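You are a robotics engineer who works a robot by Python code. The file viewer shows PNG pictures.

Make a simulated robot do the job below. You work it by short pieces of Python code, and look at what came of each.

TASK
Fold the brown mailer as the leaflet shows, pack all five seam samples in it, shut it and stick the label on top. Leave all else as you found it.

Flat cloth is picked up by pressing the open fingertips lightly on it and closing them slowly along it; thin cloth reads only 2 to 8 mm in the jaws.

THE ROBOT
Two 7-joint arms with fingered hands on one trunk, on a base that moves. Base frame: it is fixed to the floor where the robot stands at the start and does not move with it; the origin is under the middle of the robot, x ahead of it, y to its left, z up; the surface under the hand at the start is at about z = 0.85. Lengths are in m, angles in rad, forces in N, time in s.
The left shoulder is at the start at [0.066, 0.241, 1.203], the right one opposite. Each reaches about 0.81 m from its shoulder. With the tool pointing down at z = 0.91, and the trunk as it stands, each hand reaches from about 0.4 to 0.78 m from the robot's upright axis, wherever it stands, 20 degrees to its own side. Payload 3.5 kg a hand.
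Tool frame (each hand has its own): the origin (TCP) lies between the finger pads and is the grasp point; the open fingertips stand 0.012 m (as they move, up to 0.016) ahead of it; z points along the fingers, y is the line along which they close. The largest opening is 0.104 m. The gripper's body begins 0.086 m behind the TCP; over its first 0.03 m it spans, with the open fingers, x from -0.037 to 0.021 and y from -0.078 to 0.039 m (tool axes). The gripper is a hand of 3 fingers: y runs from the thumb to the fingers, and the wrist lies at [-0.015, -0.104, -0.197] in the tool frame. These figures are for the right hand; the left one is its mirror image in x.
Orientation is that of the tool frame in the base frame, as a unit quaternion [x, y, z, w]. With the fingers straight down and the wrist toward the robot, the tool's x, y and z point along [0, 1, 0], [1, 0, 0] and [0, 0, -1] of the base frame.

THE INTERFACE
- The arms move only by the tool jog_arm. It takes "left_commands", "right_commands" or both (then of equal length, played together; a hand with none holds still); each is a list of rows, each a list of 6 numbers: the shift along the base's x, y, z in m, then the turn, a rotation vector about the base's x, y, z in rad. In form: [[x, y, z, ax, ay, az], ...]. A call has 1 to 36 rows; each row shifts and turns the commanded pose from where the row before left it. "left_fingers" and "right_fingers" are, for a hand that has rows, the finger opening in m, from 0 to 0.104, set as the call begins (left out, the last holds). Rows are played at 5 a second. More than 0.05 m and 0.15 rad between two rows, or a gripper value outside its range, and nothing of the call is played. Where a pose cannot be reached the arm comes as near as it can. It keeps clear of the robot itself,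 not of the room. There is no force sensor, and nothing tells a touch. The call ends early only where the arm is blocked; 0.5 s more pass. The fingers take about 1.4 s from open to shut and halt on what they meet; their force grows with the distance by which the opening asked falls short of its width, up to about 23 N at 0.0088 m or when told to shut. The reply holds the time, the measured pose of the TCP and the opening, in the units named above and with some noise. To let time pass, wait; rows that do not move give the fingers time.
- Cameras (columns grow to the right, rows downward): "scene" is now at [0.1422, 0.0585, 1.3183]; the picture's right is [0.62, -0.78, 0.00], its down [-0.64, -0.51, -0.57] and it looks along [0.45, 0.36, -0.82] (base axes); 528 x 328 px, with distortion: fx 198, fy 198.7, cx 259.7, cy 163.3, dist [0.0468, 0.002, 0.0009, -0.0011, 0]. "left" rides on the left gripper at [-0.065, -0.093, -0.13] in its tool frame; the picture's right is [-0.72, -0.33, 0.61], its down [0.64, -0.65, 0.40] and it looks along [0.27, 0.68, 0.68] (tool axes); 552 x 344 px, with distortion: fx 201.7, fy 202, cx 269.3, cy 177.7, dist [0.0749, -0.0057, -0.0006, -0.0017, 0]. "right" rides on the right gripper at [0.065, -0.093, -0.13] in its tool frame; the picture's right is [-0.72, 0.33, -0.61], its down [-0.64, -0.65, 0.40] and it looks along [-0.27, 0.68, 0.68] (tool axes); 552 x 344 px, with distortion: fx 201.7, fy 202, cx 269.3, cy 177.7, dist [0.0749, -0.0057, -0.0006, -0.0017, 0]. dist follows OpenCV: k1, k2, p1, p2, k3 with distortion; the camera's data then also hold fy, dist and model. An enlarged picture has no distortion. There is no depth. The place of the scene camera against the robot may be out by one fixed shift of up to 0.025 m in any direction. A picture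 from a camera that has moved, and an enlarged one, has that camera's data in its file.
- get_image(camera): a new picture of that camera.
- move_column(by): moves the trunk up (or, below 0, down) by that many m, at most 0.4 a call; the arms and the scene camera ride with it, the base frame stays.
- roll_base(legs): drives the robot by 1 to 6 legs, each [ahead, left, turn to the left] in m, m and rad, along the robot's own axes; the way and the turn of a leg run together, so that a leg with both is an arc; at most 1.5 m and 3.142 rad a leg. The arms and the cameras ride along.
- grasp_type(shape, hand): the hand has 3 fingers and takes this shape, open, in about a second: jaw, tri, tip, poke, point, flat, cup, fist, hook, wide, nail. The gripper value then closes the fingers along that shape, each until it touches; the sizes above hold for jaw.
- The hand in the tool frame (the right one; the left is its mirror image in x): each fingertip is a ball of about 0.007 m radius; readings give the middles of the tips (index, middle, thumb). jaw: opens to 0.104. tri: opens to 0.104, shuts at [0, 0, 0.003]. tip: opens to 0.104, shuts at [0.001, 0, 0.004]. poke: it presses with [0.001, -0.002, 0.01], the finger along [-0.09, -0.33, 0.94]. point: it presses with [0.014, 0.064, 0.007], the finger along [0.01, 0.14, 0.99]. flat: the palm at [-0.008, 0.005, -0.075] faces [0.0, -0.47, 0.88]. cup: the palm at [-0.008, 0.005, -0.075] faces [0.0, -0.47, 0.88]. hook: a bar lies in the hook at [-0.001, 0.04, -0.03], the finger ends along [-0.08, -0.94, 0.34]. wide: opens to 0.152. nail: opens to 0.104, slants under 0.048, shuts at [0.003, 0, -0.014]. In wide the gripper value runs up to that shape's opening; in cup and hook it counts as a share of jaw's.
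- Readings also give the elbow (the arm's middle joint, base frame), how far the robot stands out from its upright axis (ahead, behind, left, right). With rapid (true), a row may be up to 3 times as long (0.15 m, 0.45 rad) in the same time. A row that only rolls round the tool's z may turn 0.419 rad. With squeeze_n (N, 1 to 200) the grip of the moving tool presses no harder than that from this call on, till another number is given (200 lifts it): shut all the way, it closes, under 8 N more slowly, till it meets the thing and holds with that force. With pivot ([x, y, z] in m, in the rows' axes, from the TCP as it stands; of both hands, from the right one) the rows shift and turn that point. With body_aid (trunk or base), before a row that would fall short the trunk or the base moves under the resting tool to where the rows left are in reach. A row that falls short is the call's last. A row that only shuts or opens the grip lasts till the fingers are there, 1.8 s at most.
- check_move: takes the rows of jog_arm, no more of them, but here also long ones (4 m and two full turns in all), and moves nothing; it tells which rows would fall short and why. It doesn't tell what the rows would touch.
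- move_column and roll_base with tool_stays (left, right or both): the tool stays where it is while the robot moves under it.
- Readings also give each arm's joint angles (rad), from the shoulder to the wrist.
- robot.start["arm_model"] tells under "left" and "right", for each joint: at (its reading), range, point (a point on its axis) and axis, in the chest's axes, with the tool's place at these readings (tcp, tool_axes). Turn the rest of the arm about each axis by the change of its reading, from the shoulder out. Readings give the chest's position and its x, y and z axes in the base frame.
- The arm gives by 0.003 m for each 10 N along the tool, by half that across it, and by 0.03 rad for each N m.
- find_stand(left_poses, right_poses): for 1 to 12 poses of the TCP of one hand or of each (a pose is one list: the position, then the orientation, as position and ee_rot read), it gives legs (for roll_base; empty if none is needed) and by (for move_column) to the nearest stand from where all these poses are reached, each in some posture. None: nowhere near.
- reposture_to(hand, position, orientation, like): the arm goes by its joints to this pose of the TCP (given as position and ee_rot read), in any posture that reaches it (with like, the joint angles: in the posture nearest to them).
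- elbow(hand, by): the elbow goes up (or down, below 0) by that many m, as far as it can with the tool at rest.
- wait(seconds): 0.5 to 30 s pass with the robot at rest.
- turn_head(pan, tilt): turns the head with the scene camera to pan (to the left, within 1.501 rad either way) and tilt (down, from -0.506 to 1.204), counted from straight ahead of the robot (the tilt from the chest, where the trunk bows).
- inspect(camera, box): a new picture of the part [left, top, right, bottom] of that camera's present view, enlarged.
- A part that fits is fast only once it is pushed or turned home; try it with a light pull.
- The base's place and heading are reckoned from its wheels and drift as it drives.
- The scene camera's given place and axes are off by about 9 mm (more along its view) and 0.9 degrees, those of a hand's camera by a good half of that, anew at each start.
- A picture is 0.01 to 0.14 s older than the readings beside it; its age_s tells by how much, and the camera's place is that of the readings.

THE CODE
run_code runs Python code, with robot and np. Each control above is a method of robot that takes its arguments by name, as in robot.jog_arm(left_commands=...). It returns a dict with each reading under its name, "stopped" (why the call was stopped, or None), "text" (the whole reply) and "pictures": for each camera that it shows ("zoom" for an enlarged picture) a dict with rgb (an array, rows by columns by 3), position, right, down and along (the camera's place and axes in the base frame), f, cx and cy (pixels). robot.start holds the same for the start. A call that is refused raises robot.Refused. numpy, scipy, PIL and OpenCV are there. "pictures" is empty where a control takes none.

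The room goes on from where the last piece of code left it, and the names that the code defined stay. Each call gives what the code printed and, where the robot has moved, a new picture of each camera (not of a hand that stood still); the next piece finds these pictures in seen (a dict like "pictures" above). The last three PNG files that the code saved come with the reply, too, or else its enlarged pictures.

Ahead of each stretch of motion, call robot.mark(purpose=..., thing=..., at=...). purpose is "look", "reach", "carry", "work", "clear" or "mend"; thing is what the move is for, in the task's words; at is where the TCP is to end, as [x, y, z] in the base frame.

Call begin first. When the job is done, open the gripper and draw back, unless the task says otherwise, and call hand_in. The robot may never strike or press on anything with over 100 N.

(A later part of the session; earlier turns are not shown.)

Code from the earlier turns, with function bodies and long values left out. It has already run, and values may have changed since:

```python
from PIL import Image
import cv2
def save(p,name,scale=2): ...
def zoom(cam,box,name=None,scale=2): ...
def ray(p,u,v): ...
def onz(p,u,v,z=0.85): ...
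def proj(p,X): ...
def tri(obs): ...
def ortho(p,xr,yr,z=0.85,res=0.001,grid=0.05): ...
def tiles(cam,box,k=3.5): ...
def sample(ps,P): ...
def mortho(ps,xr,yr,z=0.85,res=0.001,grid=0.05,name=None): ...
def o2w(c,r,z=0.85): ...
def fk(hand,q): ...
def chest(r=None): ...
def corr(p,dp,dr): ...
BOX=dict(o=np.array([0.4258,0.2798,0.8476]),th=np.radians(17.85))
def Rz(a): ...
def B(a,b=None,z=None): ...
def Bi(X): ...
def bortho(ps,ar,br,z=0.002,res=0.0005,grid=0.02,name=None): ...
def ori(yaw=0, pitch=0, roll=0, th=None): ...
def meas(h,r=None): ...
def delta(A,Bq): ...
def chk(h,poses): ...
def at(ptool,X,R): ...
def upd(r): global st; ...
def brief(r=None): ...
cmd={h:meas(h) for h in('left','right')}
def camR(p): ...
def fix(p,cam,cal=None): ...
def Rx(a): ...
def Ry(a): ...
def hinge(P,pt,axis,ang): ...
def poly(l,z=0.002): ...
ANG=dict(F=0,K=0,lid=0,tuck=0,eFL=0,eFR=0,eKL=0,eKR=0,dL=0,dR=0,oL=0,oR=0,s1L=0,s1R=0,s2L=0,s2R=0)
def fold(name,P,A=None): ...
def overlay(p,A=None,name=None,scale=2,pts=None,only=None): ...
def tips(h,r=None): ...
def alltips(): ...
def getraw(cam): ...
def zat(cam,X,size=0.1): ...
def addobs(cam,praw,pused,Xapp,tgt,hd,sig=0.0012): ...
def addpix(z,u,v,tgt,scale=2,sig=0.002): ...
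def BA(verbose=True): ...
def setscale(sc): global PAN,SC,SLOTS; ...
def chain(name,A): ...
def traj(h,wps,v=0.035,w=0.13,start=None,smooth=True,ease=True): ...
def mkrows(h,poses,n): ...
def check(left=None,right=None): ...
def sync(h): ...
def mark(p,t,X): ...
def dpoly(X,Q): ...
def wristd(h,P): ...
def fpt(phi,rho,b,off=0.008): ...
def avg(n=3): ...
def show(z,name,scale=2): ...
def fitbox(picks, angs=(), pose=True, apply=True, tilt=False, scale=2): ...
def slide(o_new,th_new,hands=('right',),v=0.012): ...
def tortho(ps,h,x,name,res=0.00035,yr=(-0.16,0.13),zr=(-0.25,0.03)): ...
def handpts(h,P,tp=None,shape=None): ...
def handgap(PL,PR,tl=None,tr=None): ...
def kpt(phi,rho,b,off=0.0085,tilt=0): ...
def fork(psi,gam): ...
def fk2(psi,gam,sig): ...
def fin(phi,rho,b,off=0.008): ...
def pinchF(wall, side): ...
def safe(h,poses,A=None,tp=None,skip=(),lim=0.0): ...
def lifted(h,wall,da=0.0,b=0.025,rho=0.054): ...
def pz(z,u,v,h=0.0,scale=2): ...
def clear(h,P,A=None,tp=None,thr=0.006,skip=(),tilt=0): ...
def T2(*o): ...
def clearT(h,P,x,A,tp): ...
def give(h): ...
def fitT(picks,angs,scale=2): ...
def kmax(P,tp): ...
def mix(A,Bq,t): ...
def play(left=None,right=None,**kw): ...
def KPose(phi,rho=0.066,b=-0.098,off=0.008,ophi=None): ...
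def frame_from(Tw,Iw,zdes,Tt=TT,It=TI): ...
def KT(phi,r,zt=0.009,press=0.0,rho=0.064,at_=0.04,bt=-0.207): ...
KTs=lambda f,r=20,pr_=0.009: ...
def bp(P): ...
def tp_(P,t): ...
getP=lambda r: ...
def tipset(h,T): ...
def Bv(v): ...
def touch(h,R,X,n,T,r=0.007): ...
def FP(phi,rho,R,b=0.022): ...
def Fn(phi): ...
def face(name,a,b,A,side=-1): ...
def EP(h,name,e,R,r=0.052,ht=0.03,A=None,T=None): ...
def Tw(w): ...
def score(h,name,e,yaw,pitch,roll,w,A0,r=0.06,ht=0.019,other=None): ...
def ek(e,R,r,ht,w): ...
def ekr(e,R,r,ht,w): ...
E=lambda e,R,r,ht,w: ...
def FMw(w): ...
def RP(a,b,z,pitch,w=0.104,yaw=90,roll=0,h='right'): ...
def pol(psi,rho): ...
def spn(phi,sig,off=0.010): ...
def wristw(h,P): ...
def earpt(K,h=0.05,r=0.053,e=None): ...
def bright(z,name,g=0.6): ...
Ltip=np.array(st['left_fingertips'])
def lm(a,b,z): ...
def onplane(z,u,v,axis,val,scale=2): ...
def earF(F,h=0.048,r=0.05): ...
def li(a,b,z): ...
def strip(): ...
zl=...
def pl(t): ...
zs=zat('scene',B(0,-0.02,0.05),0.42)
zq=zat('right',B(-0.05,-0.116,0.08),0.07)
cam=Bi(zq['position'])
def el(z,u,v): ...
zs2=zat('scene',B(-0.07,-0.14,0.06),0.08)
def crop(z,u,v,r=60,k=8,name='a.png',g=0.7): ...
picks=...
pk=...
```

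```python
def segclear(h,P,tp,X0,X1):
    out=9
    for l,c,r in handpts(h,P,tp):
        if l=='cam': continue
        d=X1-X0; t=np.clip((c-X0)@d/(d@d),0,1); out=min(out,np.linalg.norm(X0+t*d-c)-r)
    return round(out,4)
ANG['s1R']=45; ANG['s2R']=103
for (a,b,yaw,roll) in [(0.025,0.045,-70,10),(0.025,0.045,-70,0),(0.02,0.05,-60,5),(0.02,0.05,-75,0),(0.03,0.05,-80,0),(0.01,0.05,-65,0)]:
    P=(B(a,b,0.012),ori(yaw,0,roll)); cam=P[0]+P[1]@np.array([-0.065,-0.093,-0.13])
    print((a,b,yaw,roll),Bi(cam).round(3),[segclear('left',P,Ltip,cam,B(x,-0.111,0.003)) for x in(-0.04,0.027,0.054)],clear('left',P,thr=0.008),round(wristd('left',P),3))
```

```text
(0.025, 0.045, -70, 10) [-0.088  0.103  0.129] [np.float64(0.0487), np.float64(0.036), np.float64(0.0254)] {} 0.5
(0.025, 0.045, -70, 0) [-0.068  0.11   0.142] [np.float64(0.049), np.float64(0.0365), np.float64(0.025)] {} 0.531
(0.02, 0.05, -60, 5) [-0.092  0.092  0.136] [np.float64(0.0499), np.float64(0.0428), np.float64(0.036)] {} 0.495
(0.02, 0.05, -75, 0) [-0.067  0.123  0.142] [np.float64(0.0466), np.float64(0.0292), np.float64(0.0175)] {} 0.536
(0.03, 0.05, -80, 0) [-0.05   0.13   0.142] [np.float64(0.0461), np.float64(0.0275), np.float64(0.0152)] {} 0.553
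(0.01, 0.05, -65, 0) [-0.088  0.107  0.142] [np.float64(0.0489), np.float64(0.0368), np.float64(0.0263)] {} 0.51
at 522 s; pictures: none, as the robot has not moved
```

```python
Rl_=ori(-70,0,5)
wps=[(B(0.005,0.065,0.10),ori(-74,0,6)),(B(0.02,0.05,0.05),Rl_),(B(0.02,0.05,0.016),Rl_),(B(0.02,0.05,0.002),Rl_)]
PL=traj('left',wps,v=[0.035,0.03,0.02,0.008])
print(len(PL)); ok=check(left=PL)
print([clear('left',P,thr=0.004) for P in PL])
print(min(handgap(P,cmd['right']) for P in PL))
if ok:
    mark('reach','base of the mailer (to hold it)',wps[-1][0])
    r=play(left=PL)
    zl=zat('left',B(0,-0.10,0.02),0.2); bright(zl,'b.png',0.7)
    zs=zat('scene',B(0,-0.02,0.05),0.42); overlay(zs,name='a.png')
```

```text
9
left: every row is in reach
[{}, {}, {}, {}, {}, {}, {}, {'thumb/base': 0.002, 'finger/base': 0.001, 'finger/table': 0.004}, {'thumb/base': -0.0, 'finger/base': -0.001, 'thumb/table': 0.003, 'finger/table': 0.002}]
(0.057, 'finger', 'finger')
left box [0.0216 0.0471 0.012 ] err [ 0.0016 -0.0029  0.01  ] rot [-0.0039 -0.0147 -0.0052] w 0.0002 jaw q [0.805, 0.113, -0.848, 1.199, 1.147, -1.286, -1.19]
    tips [[0.0142, 0.0528, 0.0126], [0.0349, 0.0453, 0.009], [0.0267, 0.0435, 0.0132]] elbow [-0.2957  0.1662  0.21  ]
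right box [-0.0104 -0.0986  0.0191] err [ 0.0005 -0.0019  0.0001] rot [-0.0036 -0.0044 -0.0035] w 0.0414 jaw q [1.435, 0.852, -2.126, 2.129, 0.429, -0.578, 0.937]
    tips [[-0.0151, -0.0698, 0.0146], [0.0017, -0.0705, 0.0153], [-0.0119, -0.1277, 0.0156]] elbow [ 0.0883 -0.4223  0.3634]
stopped None t 527.1
at 527 s; pictures: scene, left, b.png, a.png
```

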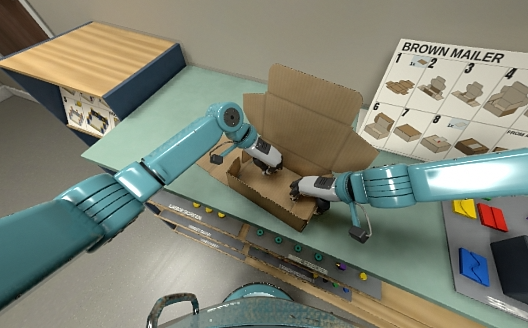

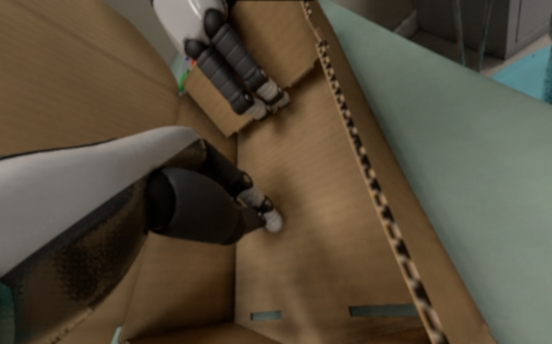

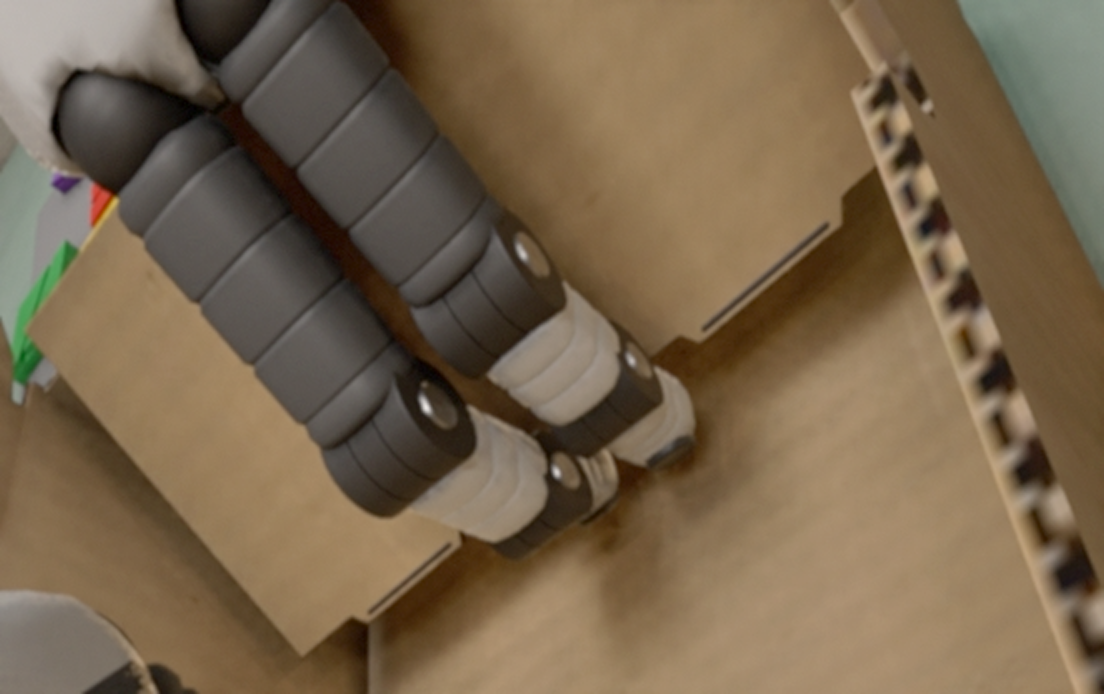

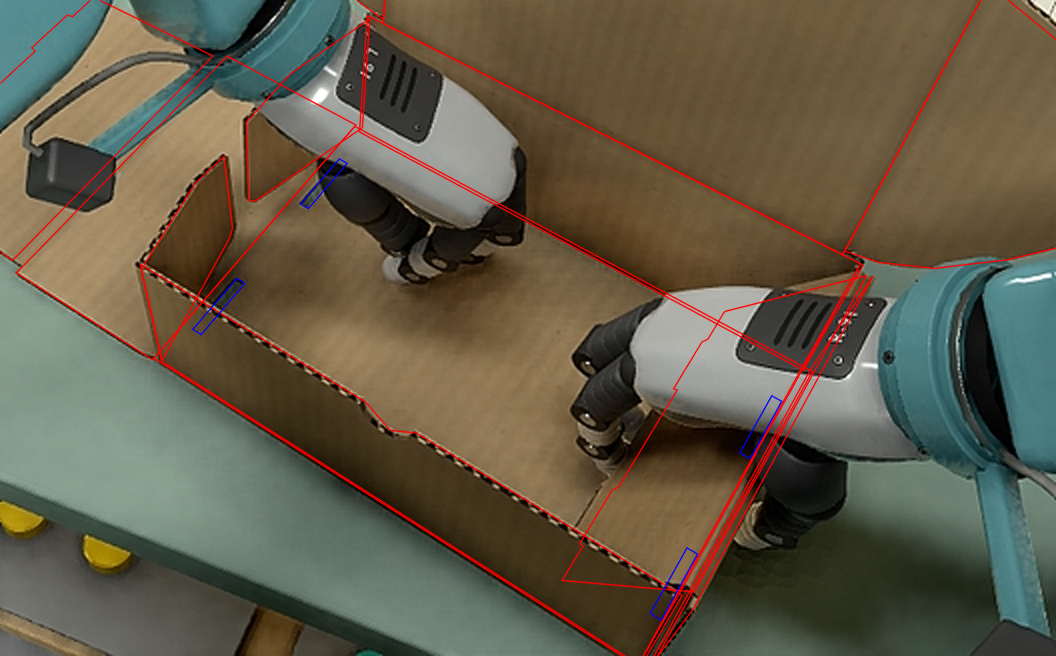

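```python
z4=zat('left',B(-0.04,0.112,0.002),0.07); bright(z4,'a.png',0.6)
zl2=zat('left',B(0,-0.06,0.03),0.36); overlay(zl2,name='b.png')
zs2=zat('scene',B(-0.03,-0.1,0.05),0.08); bright(zs2,'c.png',0.7)
```

```text
at 527 s; pictures: a.png, b.png, c.png
```

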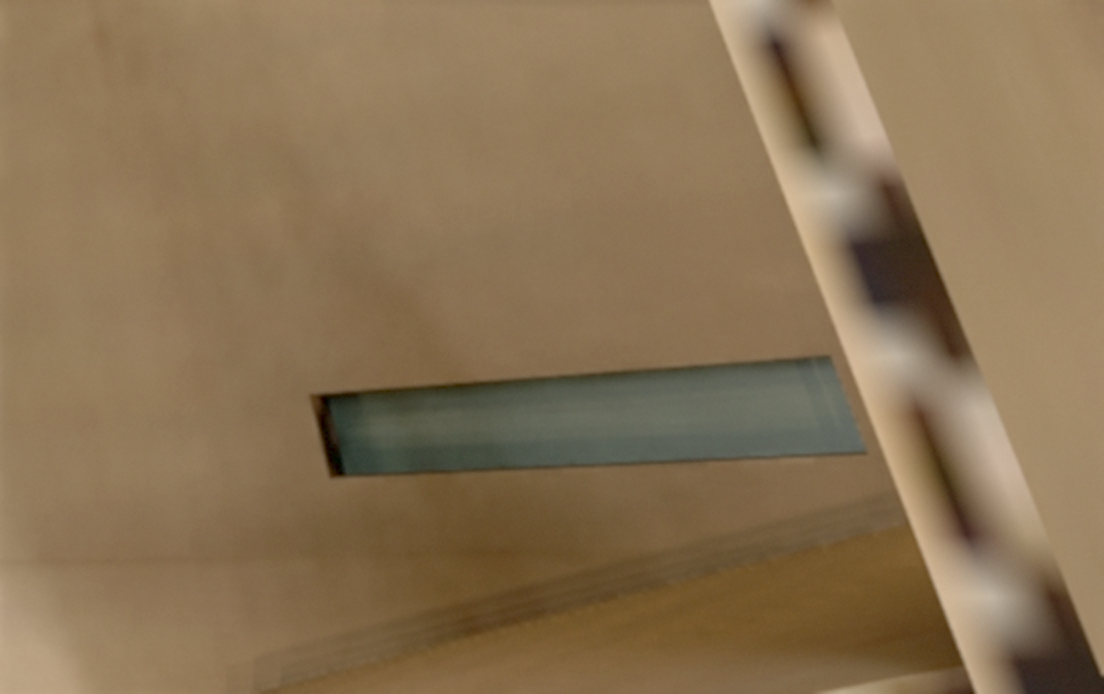

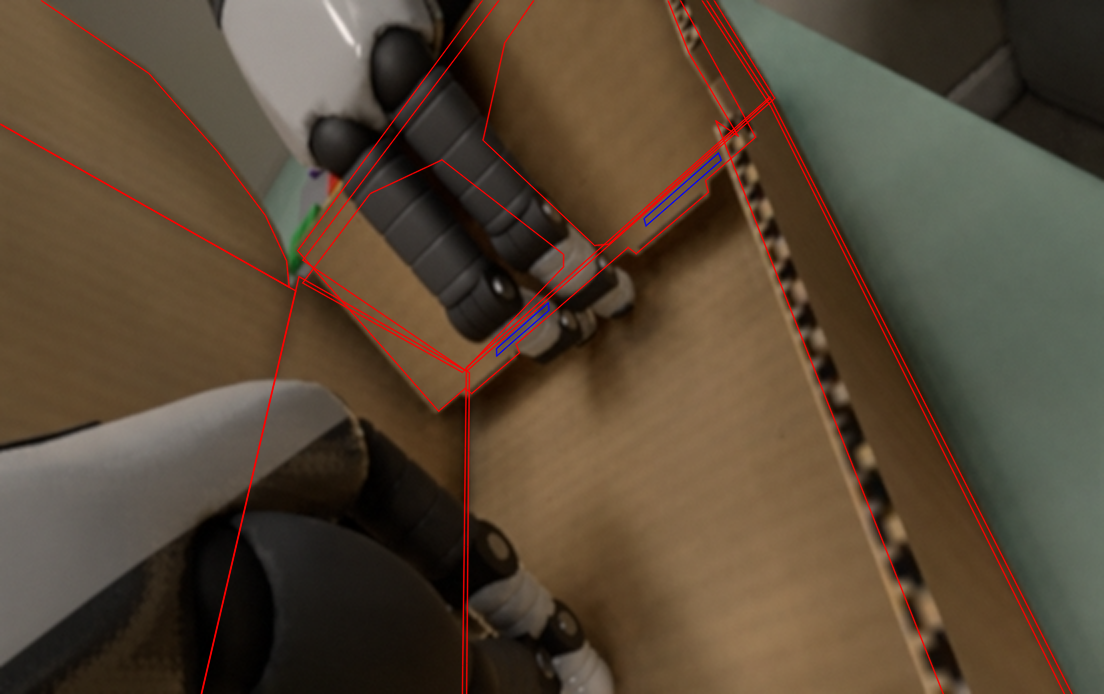

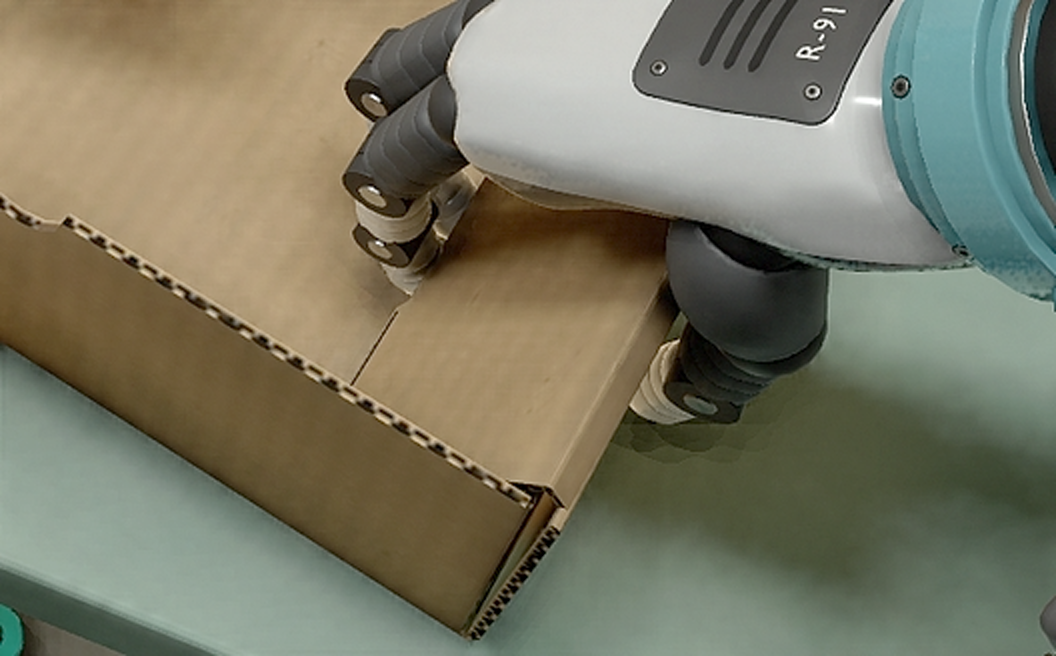

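```python
for u,v in[(310,395),(831,355),(866,454),(330,477),(20,562),(300,561),(260,690),(905,527)]: print(onplane(z4,u,v,2,0.002))
def RB(a,b,z,pitch,w,h='right'):
    sg=1 if h=='right' else -1
    return at(np.array([-0.0025*sg,0.007+w/2,0.004]),B(a,-b*sg,z),ori(90*sg,pitch,0))
wps=[RB(-0.004,0.083,0.019,3,0.036),RB(0,0.099,0.021,8,0.036)]
PR=traj('right',wps,v=0.008)
print(len(PR)); ok=check(right=PR)
A=dict(ANG,s1R=63,s2R=113,oR=90)
print(clear('right',PR[-1],A=A,tp=Tw(0.036),thr=0.008))
if ok:
    mark('work','right side wall of the mailer: inner wall out against the ears',wps[-1][0])
    r=play(right=PR,rf=0.036)
    zl=zat('left',B(0,-0.11,0.01),0.15); bright(zl,'b.png',0.6)
    zs2=zat('scene',B(-0.0,-0.11,0.05),0.08); bright(zs2,'c.png',0.7)
    zq=zat('right',B(-0.04,-0.116,0.08),0.09); bright(zq,'a.png',0.6)
```

```text
[-0.0243  0.1091  0.002 ]
[-0.0559  0.1092  0.002 ]
[-0.0558  0.1139  0.002 ]
[-0.0243  0.1137  0.002 ]
[0.0007 0.1177 0.002 ]
[-0.0209  0.1181  0.002 ]
[-0.0161  0.1248  0.002 ]
[-0.0563  0.1173  0.002 ]
5
right: every row is in reach
{'finger/iR': 0.002, 'finger/oR': 0.006, 'palm/iR': 0.006}
left box [0.0214 0.0454 0.0114] err [ 0.0014 -0.0046  0.0094] rot [-0.0039 -0.0146 -0.0072] w 0.0002 jaw q [0.805, 0.113, -0.848, 1.197, 1.145, -1.285, -1.192]
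    tips [[0.014, 0.0511, 0.012], [0.0355, 0.0453, 0.0099], [0.0256, 0.041, 0.013]] elbow [-0.2951  0.1643  0.2097]
right box [-0.0017 -0.125   0.0222] err [ 0.0008 -0.0007  0.0007] rot [ 0.0021 -0.0044  0.0006] w 0.0382 jaw q [1.326, 1.049, -2.075, 2.15, 0.237, -0.374, 0.902]
    tips [[-0.0081, -0.0968, 0.0214], [0.0098, -0.0976, 0.0221], [-0.0014, -0.1493, 0.0156]] elbow [ 0.0667 -0.4867  0.3596]
stopped None t 528.6
at 529 s; pictures: scene, right, b.png, c.png, a.png
```

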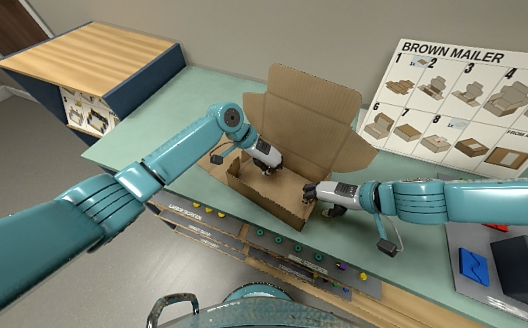

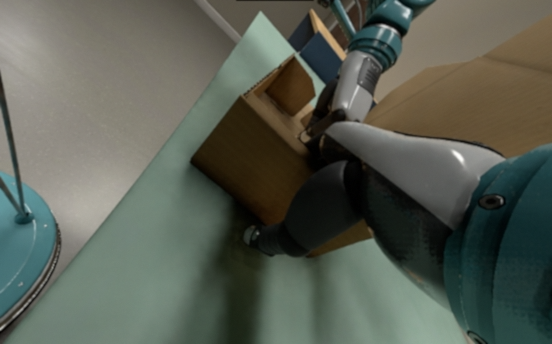

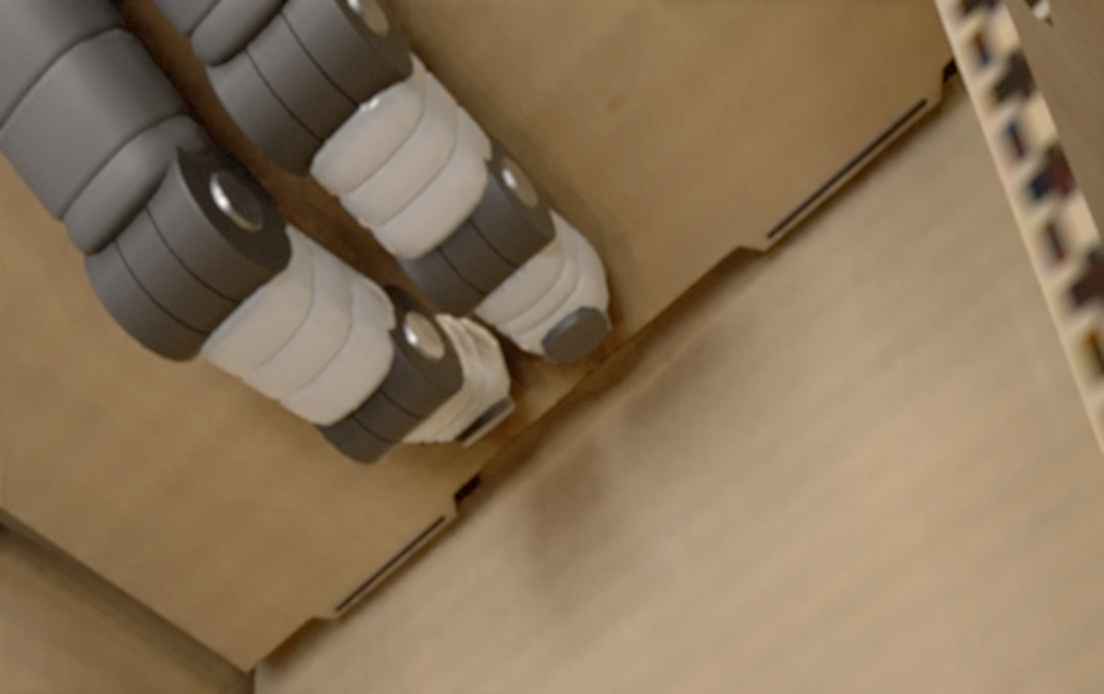

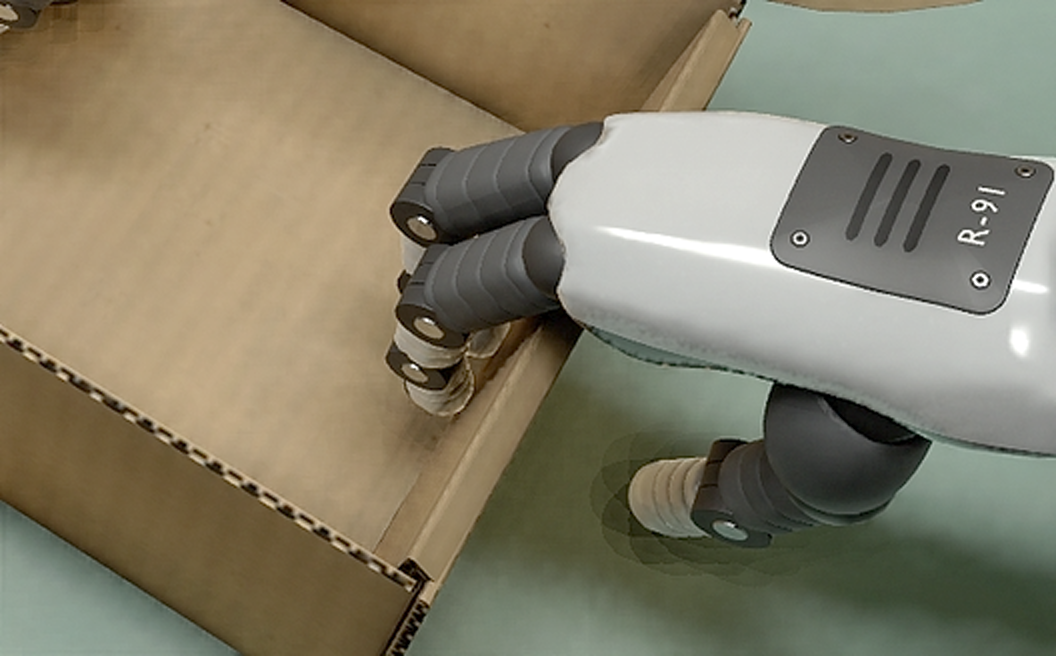

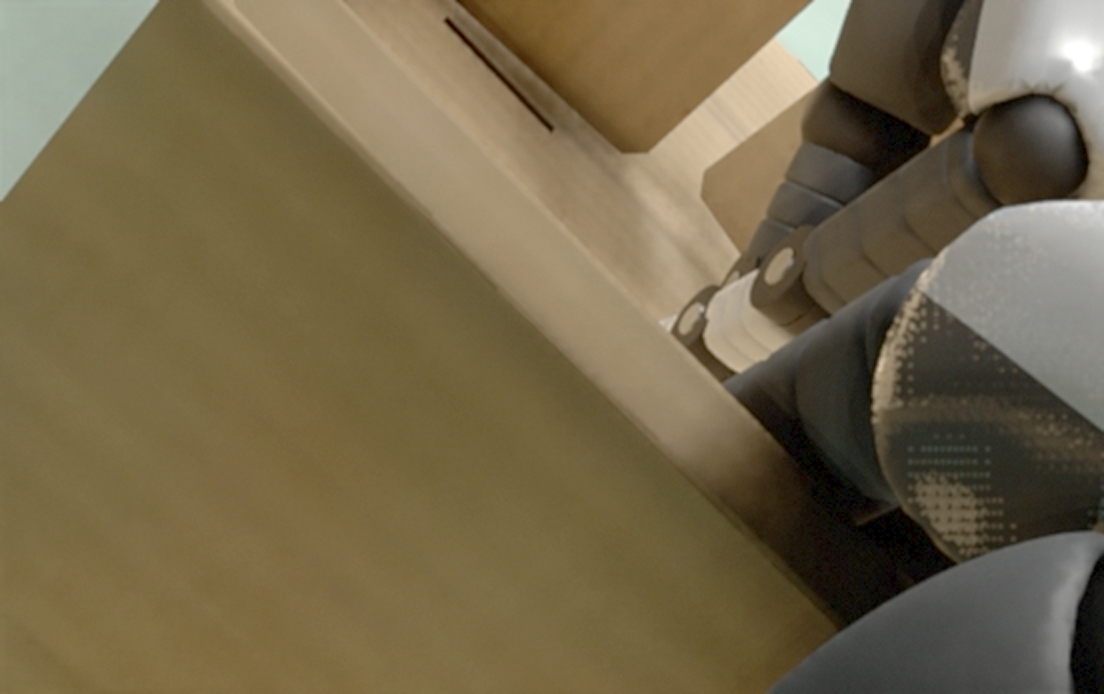

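```python
wps=[RB(0,0.1025,0.0115,3,0.044)]
PR=traj('right',wps,v=0.003)
print(len(PR)); ok=check(right=PR)
print(clear('right',PR[-1],A=A,tp=Tw(0.044),thr=0.008))
def lookR():
    global zl,zs2,zq
    zl=zat('left',B(0,-0.113,0.006),0.13); bright(zl,'b.png',0.6)
    zs2=zat('scene',B(-0.0,-0.11,0.07),0.08); bright(zs2,'c.png',0.7)
    zq=zat('right',B(-0.04,-0.116,0.08),0.10); bright(zq,'a.png',0.5)
if ok:
    mark('work','right side wall of the mailer: top down, tabs into the slots',wps[-1][0])
    r=play(right=PR,rf=0.044); lookR()
```

```text
5
right: every row is in reach
{'finger/eFR': 0.004, 'finger/iR': -0.001, 'finger/oR': 0.003, 'finger/eKR': 0.002, 'palm/oR': -0.0, 'palm/iR': -0.002}
left box [0.0213 0.0454 0.0114] err [ 0.0013 -0.0046  0.0094] rot [-0.0039 -0.0146 -0.0072] w 0.0002 jaw q [0.805, 0.112, -0.848, 1.197, 1.145, -1.285, -1.192]
    tips [[0.0139, 0.051, 0.012], [0.0354, 0.0453, 0.0099], [0.0255, 0.041, 0.013]] elbow [-0.2951  0.1643  0.2097]
right box [-0.0032 -0.1316  0.0164] err [-0.0007  0.0001  0.0024] rot [ 0.0044 -0.0029 -0.0026] w 0.0452 jaw q [1.41, 1.002, -2.154, 2.149, 0.351, -0.431, 0.86]
    tips [[-0.0091, -0.1014, 0.0145], [0.0087, -0.1014, 0.0134], [-0.0034, -0.1622, 0.0117]] elbow [ 0.0747 -0.4694  0.3645]
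stopped None t 530.2
at 530 s; pictures: scene, right, b.png, c.png, a.png
```

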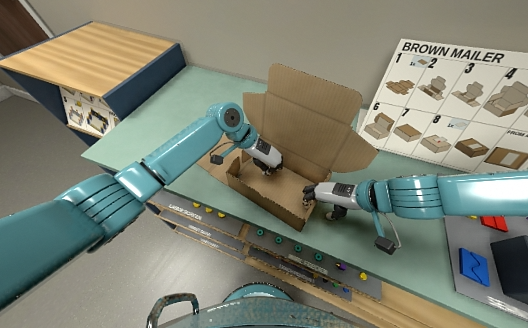

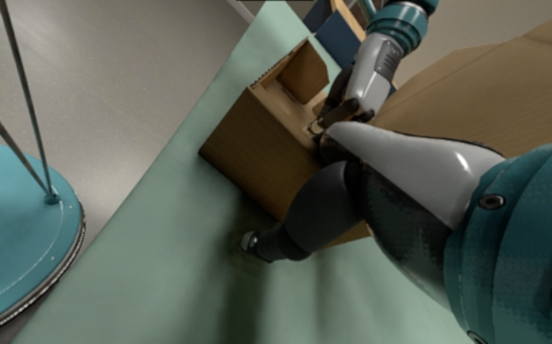

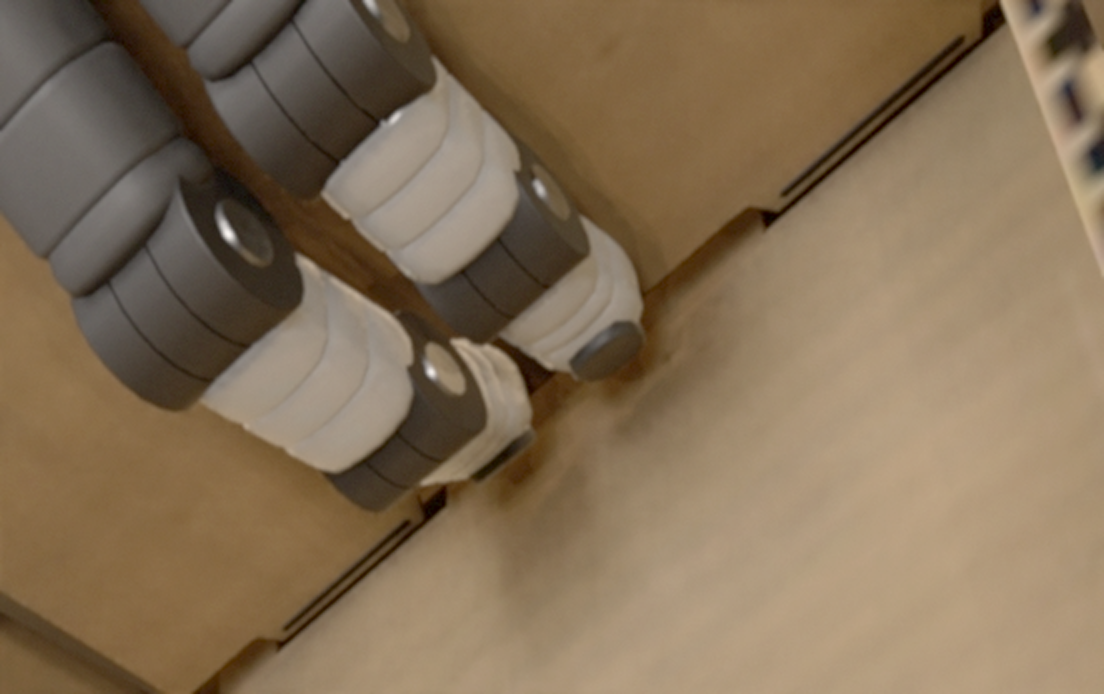

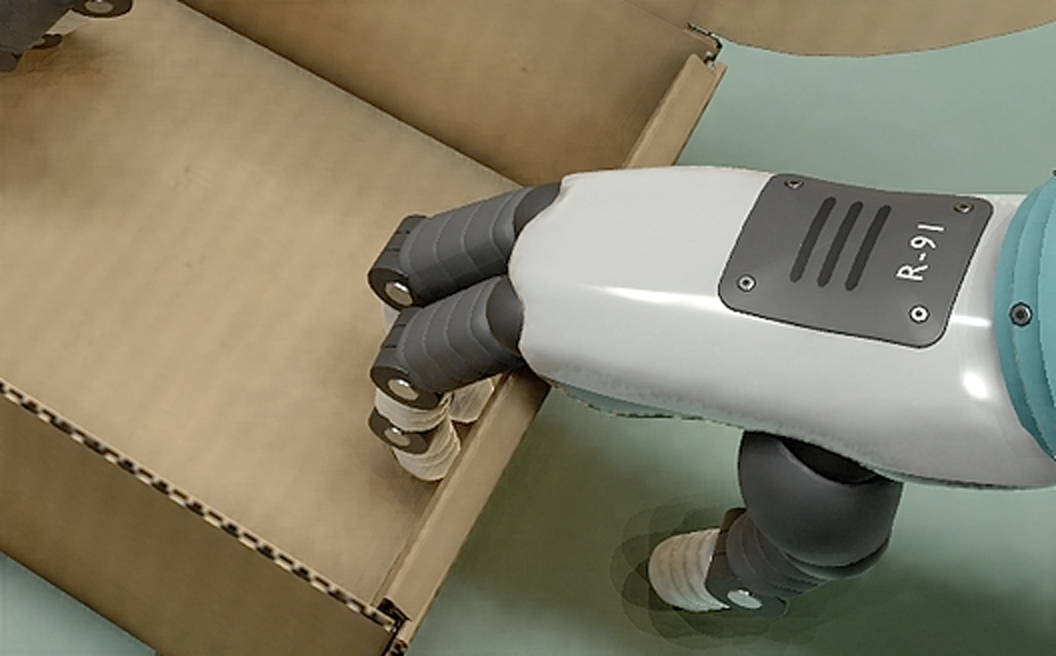

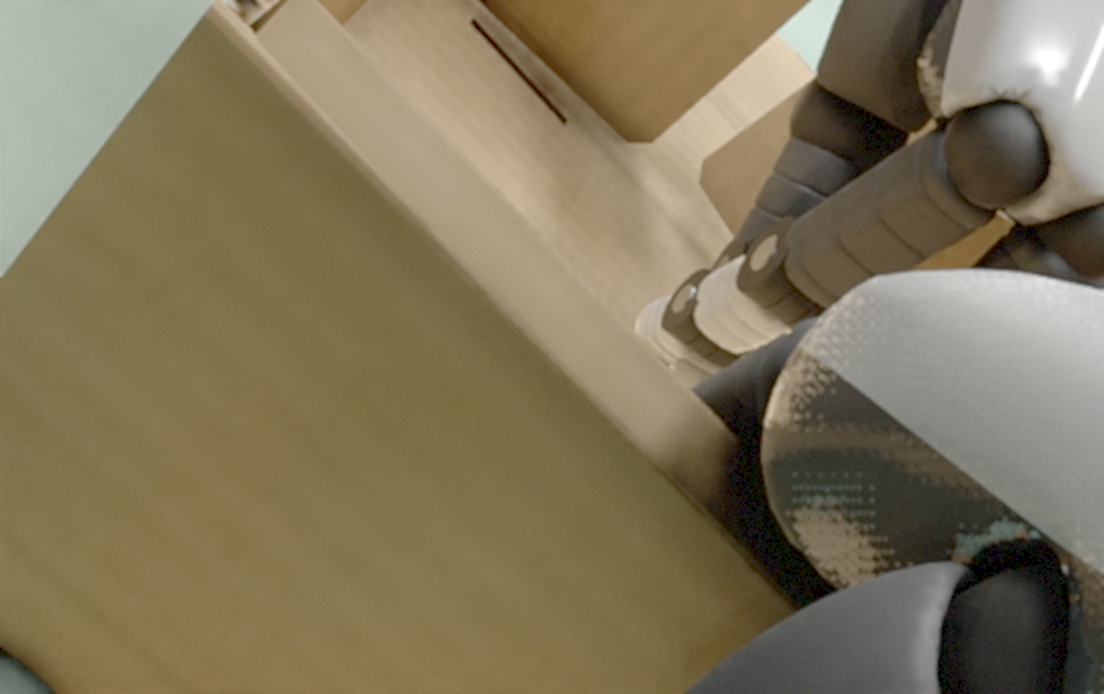

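```python
wps=[RB(0,0.1045,0.0035,3,0.044)]
PR=traj('right',wps,v=0.0025)
r=play(right=PR); lookR()
```

```text
left box [0.0213 0.0454 0.0115] err [ 0.0013 -0.0046  0.0095] rot [-0.0058 -0.0152 -0.0073] w 0.0002 jaw q [0.805, 0.112, -0.848, 1.196, 1.147, -1.283, -1.192]
    tips [[0.0139, 0.051, 0.0121], [0.0354, 0.0453, 0.0101], [0.0255, 0.041, 0.0131]] elbow [-0.2951  0.1643  0.2097]
right box [-0.0036 -0.13    0.0131] err [-0.0011  0.0036  0.0071] rot [ 0.0064 -0.0027  0.0014] w 0.0432 jaw q [1.396, 0.995, -2.149, 2.135, 0.346, -0.422, 0.86]
    tips [[-0.0097, -0.1011, 0.0097], [0.0074, -0.1004, 0.0109], [-0.0038, -0.1607, 0.0083]] elbow [ 0.0742 -0.4657  0.364 ]
stopped None t 531.8
at 532 s; pictures: scene, right, b.png, c.png, a.png
```

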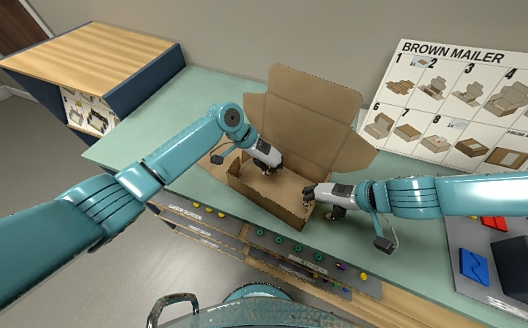

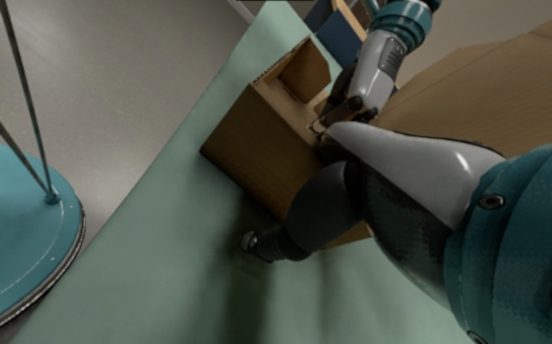

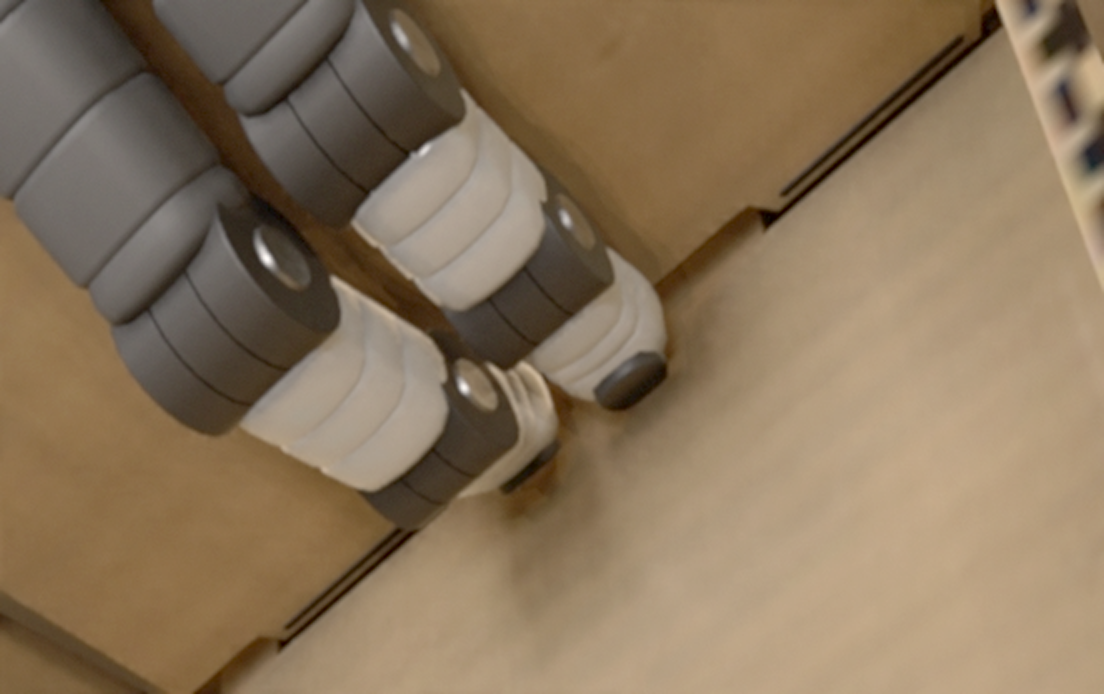

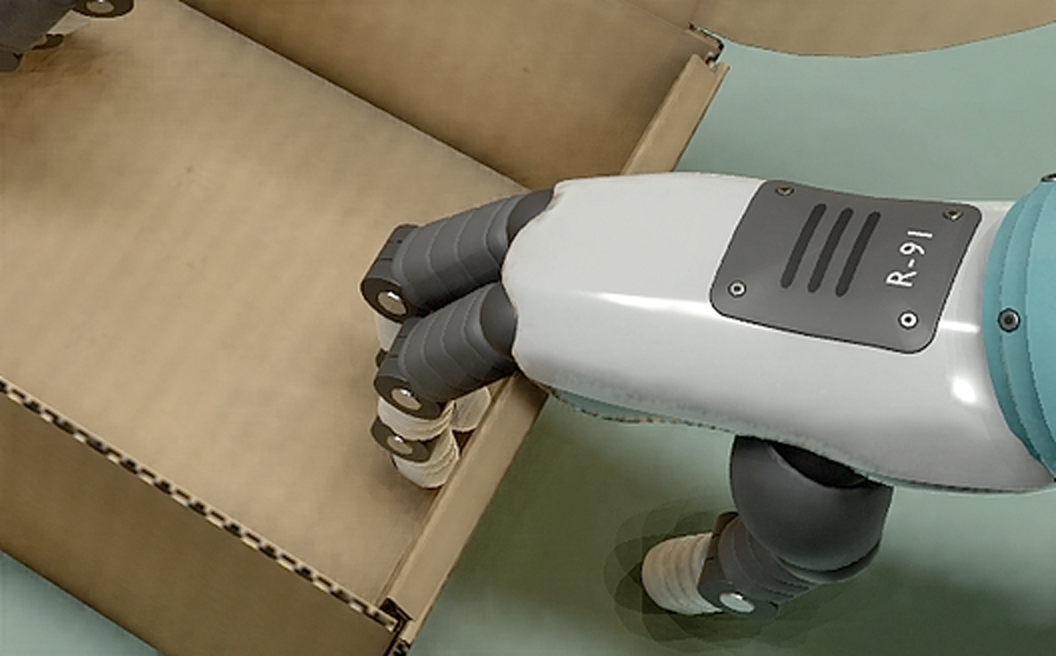

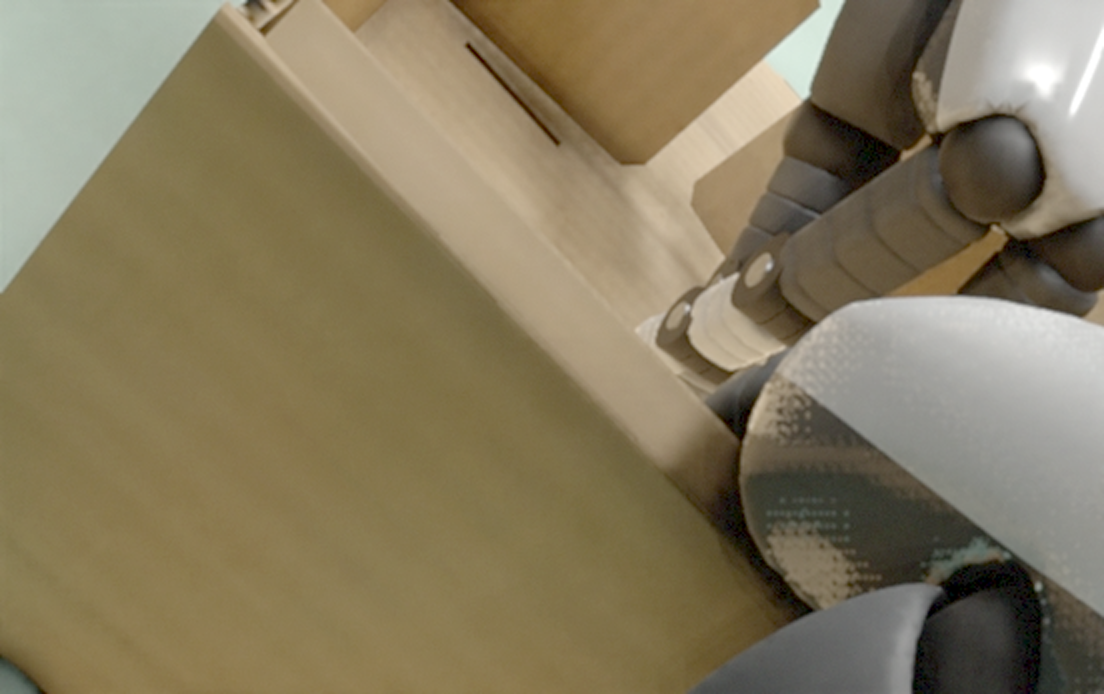

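```python
wps=[RB(0.004,0.103,0.016,2,0.036),RB(0.018,0.1045,0.024,0,0.024)]
PR=traj('right',wps,v=0.008)
print(len(PR)); ok=check(right=PR)
print(clear('right',PR[-1],A=A,tp=Tw(0.024),thr=0.008))
if ok:
    mark('work','right side wall of the mailer: inner wall out against the ears',wps[-1][0])
    r=play(right=PR[:2],show=False)
    r=play(right=PR[2:],rf=0.024,squeeze_n=12,show=False)
    r=play(right=[cmd['right']]*3,rf=0.0,squeeze_n=12); lookR()
```

```text
6
right: every row is in reach
{'finger/eKR': 0.008, 'finger/iR': 0.005}
left box [0.0209 0.0478 0.0124] err [ 0.0009 -0.0022  0.0104] rot [-0.0069 -0.0114 -0.0073] w 0.0002 jaw q [0.805, 0.113, -0.848, 1.203, 1.147, -1.286, -1.189]
    tips [[0.0137, 0.0527, 0.0131], [0.035, 0.0477, 0.0109], [0.0251, 0.0433, 0.014]] elbow [-0.2989  0.1657  0.2106]
right box [ 0.015  -0.1214  0.0309] err [-0.0005  0.0021  0.0029] rot [-0.0012 -0.0062 -0.0006] w 0.0199 jaw q [1.581, 0.93, -2.253, 2.121, 0.539, -0.433, 0.806]
    tips [[0.009, -0.104, 0.0283], [0.0267, -0.1035, 0.0284], [0.0141, -0.1251, 0.0323]] elbow [ 0.0887 -0.4435  0.3914]
stopped None t 535.6
at 536 s; pictures: scene, right, b.png, c.png, a.png
```

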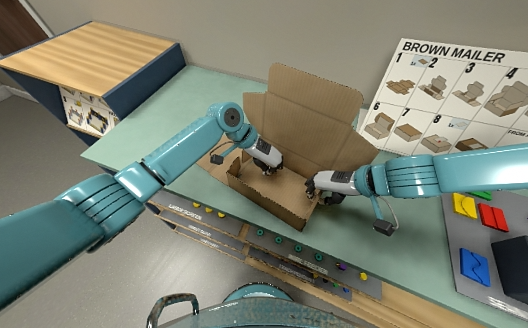

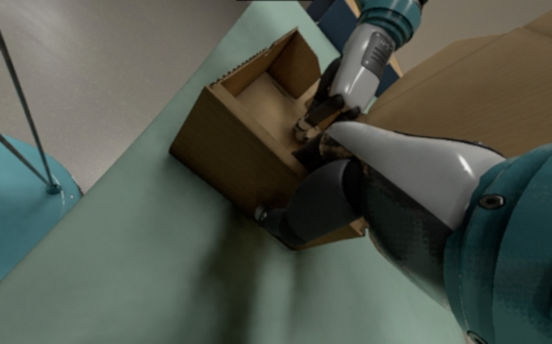

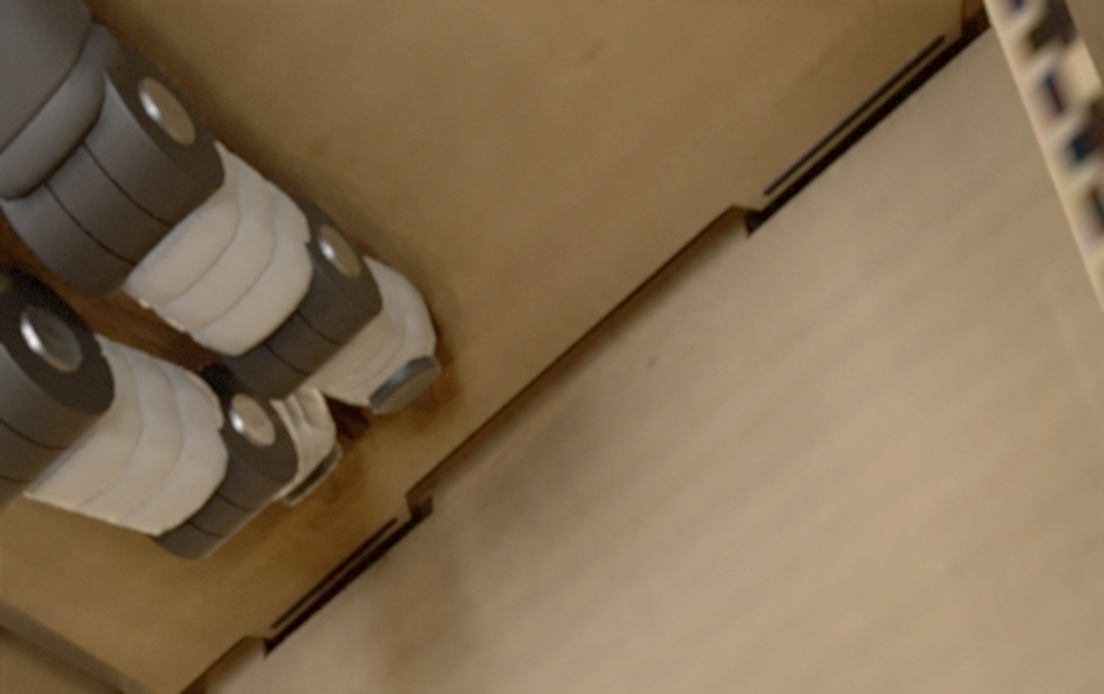

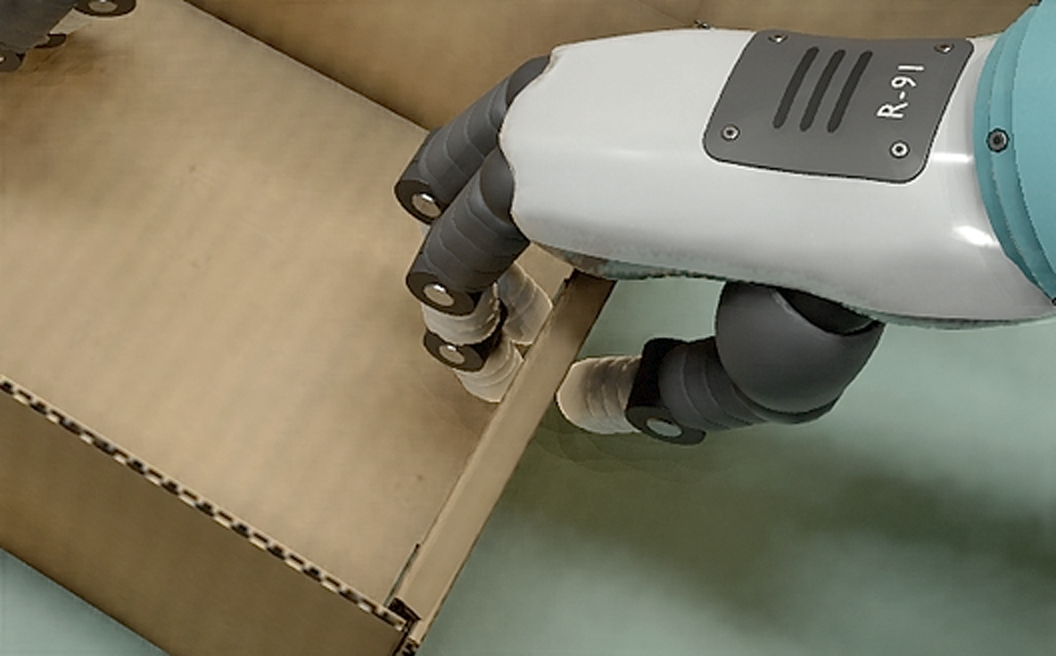

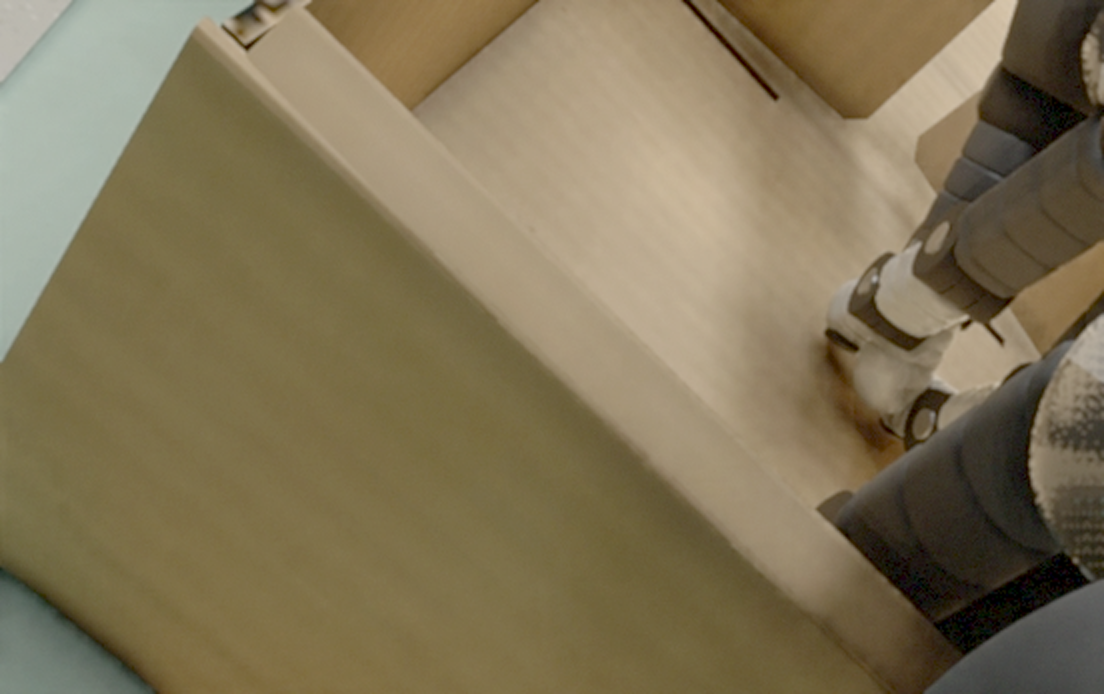

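```python
print(T2((zs2,395,598),(zq,305,8)),T2((zs2,415,618),(zq,247,50)))
Rp=ori(-90,-8,10)
W=(Rp@Ltip.T).T@Rz(BOX['th']); print(W)
def LP(a,b,z): return at(Ltip[0],B(a,b,z),Rp)
wps=[(B(0.012,0.04,0.06),ori(-73,0,6)),(B(-0.02,-0.03,0.105),ori(-83,-4,9)),LP(-0.046,-0.095,0.106),LP(-0.048,-0.1105,0.096)]
PL=traj('left',wps,v=[0.025,0.035,0.03,0.012])
print(len(PL)); ok=check(left=PL)
A=dict(ANG,s1R=66,s2R=114,oR=90); ANG.update(A)
print([clear('left',P,thr=0.004) for P in PL[2:]])
print(min(handgap(P,cmd['right']) for P in PL+[LP(-0.048,-0.1105,0.085)]), wristd('left',PL[-1]))
cs=zs2['position']; print(segclear('left',PL[-1],Ltip,cs,B(-0.055,-0.1105,0.096)))
```

```text
(array([-0.0735, -0.1101,  0.0835]), [0.0005, 0.0005]) (array([-0.074 , -0.1152,  0.0803]), [0.001, 0.001])
[[-0.0053 -0.0009 -0.0042]
 [ 0.0106  0.0002 -0.0013]
 [ 0.0008  0.0067 -0.002 ]]
10
left: every row is in reach
[{}, {}, {}, {}, {}, {}, {}, {}]
(0.013, 'finger', 'finger') 0.42756773426229117
0.0052
at 536 s; pictures: scene
```

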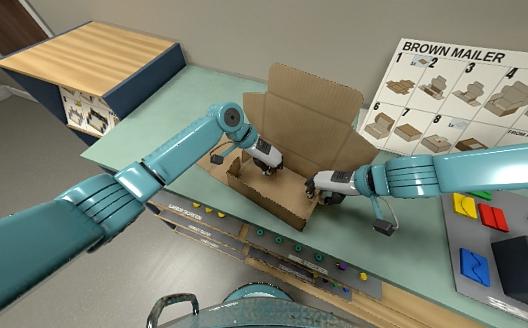

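```python
wps[-1]=LP(-0.048,-0.109,0.096)
PL=traj('left',wps,v=[0.025,0.035,0.03,0.012])
mark('reach','top of the right side wall',wps[-1][0])
r=play(left=PL)
def lookP():
    global zs2,zq,zl
    zs2=zat('scene',B(-0.04,-0.11,0.08),0.08); bright(zs2,'c.png',0.7)
    zq=zat('right',B(-0.05,-0.112,0.085),0.07); bright(zq,'a.png',0.5)
    zl=zat('left',B(-0.05,-0.11,0.08),0.07); bright(zl,'b.png',0.5)
lookP()
```

```text
left box [-0.0461 -0.1099  0.1017] err [-0.0034 -0.0018  0.0015] rot [ 0.     -0.0021 -0.0002] w 0.0002 jaw q [0.815, -0.024, -1.087, 1.716, 0.97, -1.546, -0.831]
    tips [[-0.0525, -0.1039, 0.1017], [-0.0327, -0.1137, 0.0984], [-0.0437, -0.1162, 0.103]] elbow [-0.2729  0.1265  0.2097]
right box [ 0.0155 -0.1248  0.0289] err [-0.     -0.0013  0.0009] rot [-0.0032 -0.0065 -0.0045] w 0.0127 jaw q [1.58, 0.935, -2.255, 2.121, 0.538, -0.433, 0.805]
    tips [[0.0097, -0.1116, 0.0255], [0.0261, -0.1106, 0.0257], [0.0139, -0.1312, 0.0284]] elbow [ 0.0873 -0.4481  0.3897]
stopped None t 538.0
at 538 s; pictures: scene, right, left, c.png, a.png, b.png
```

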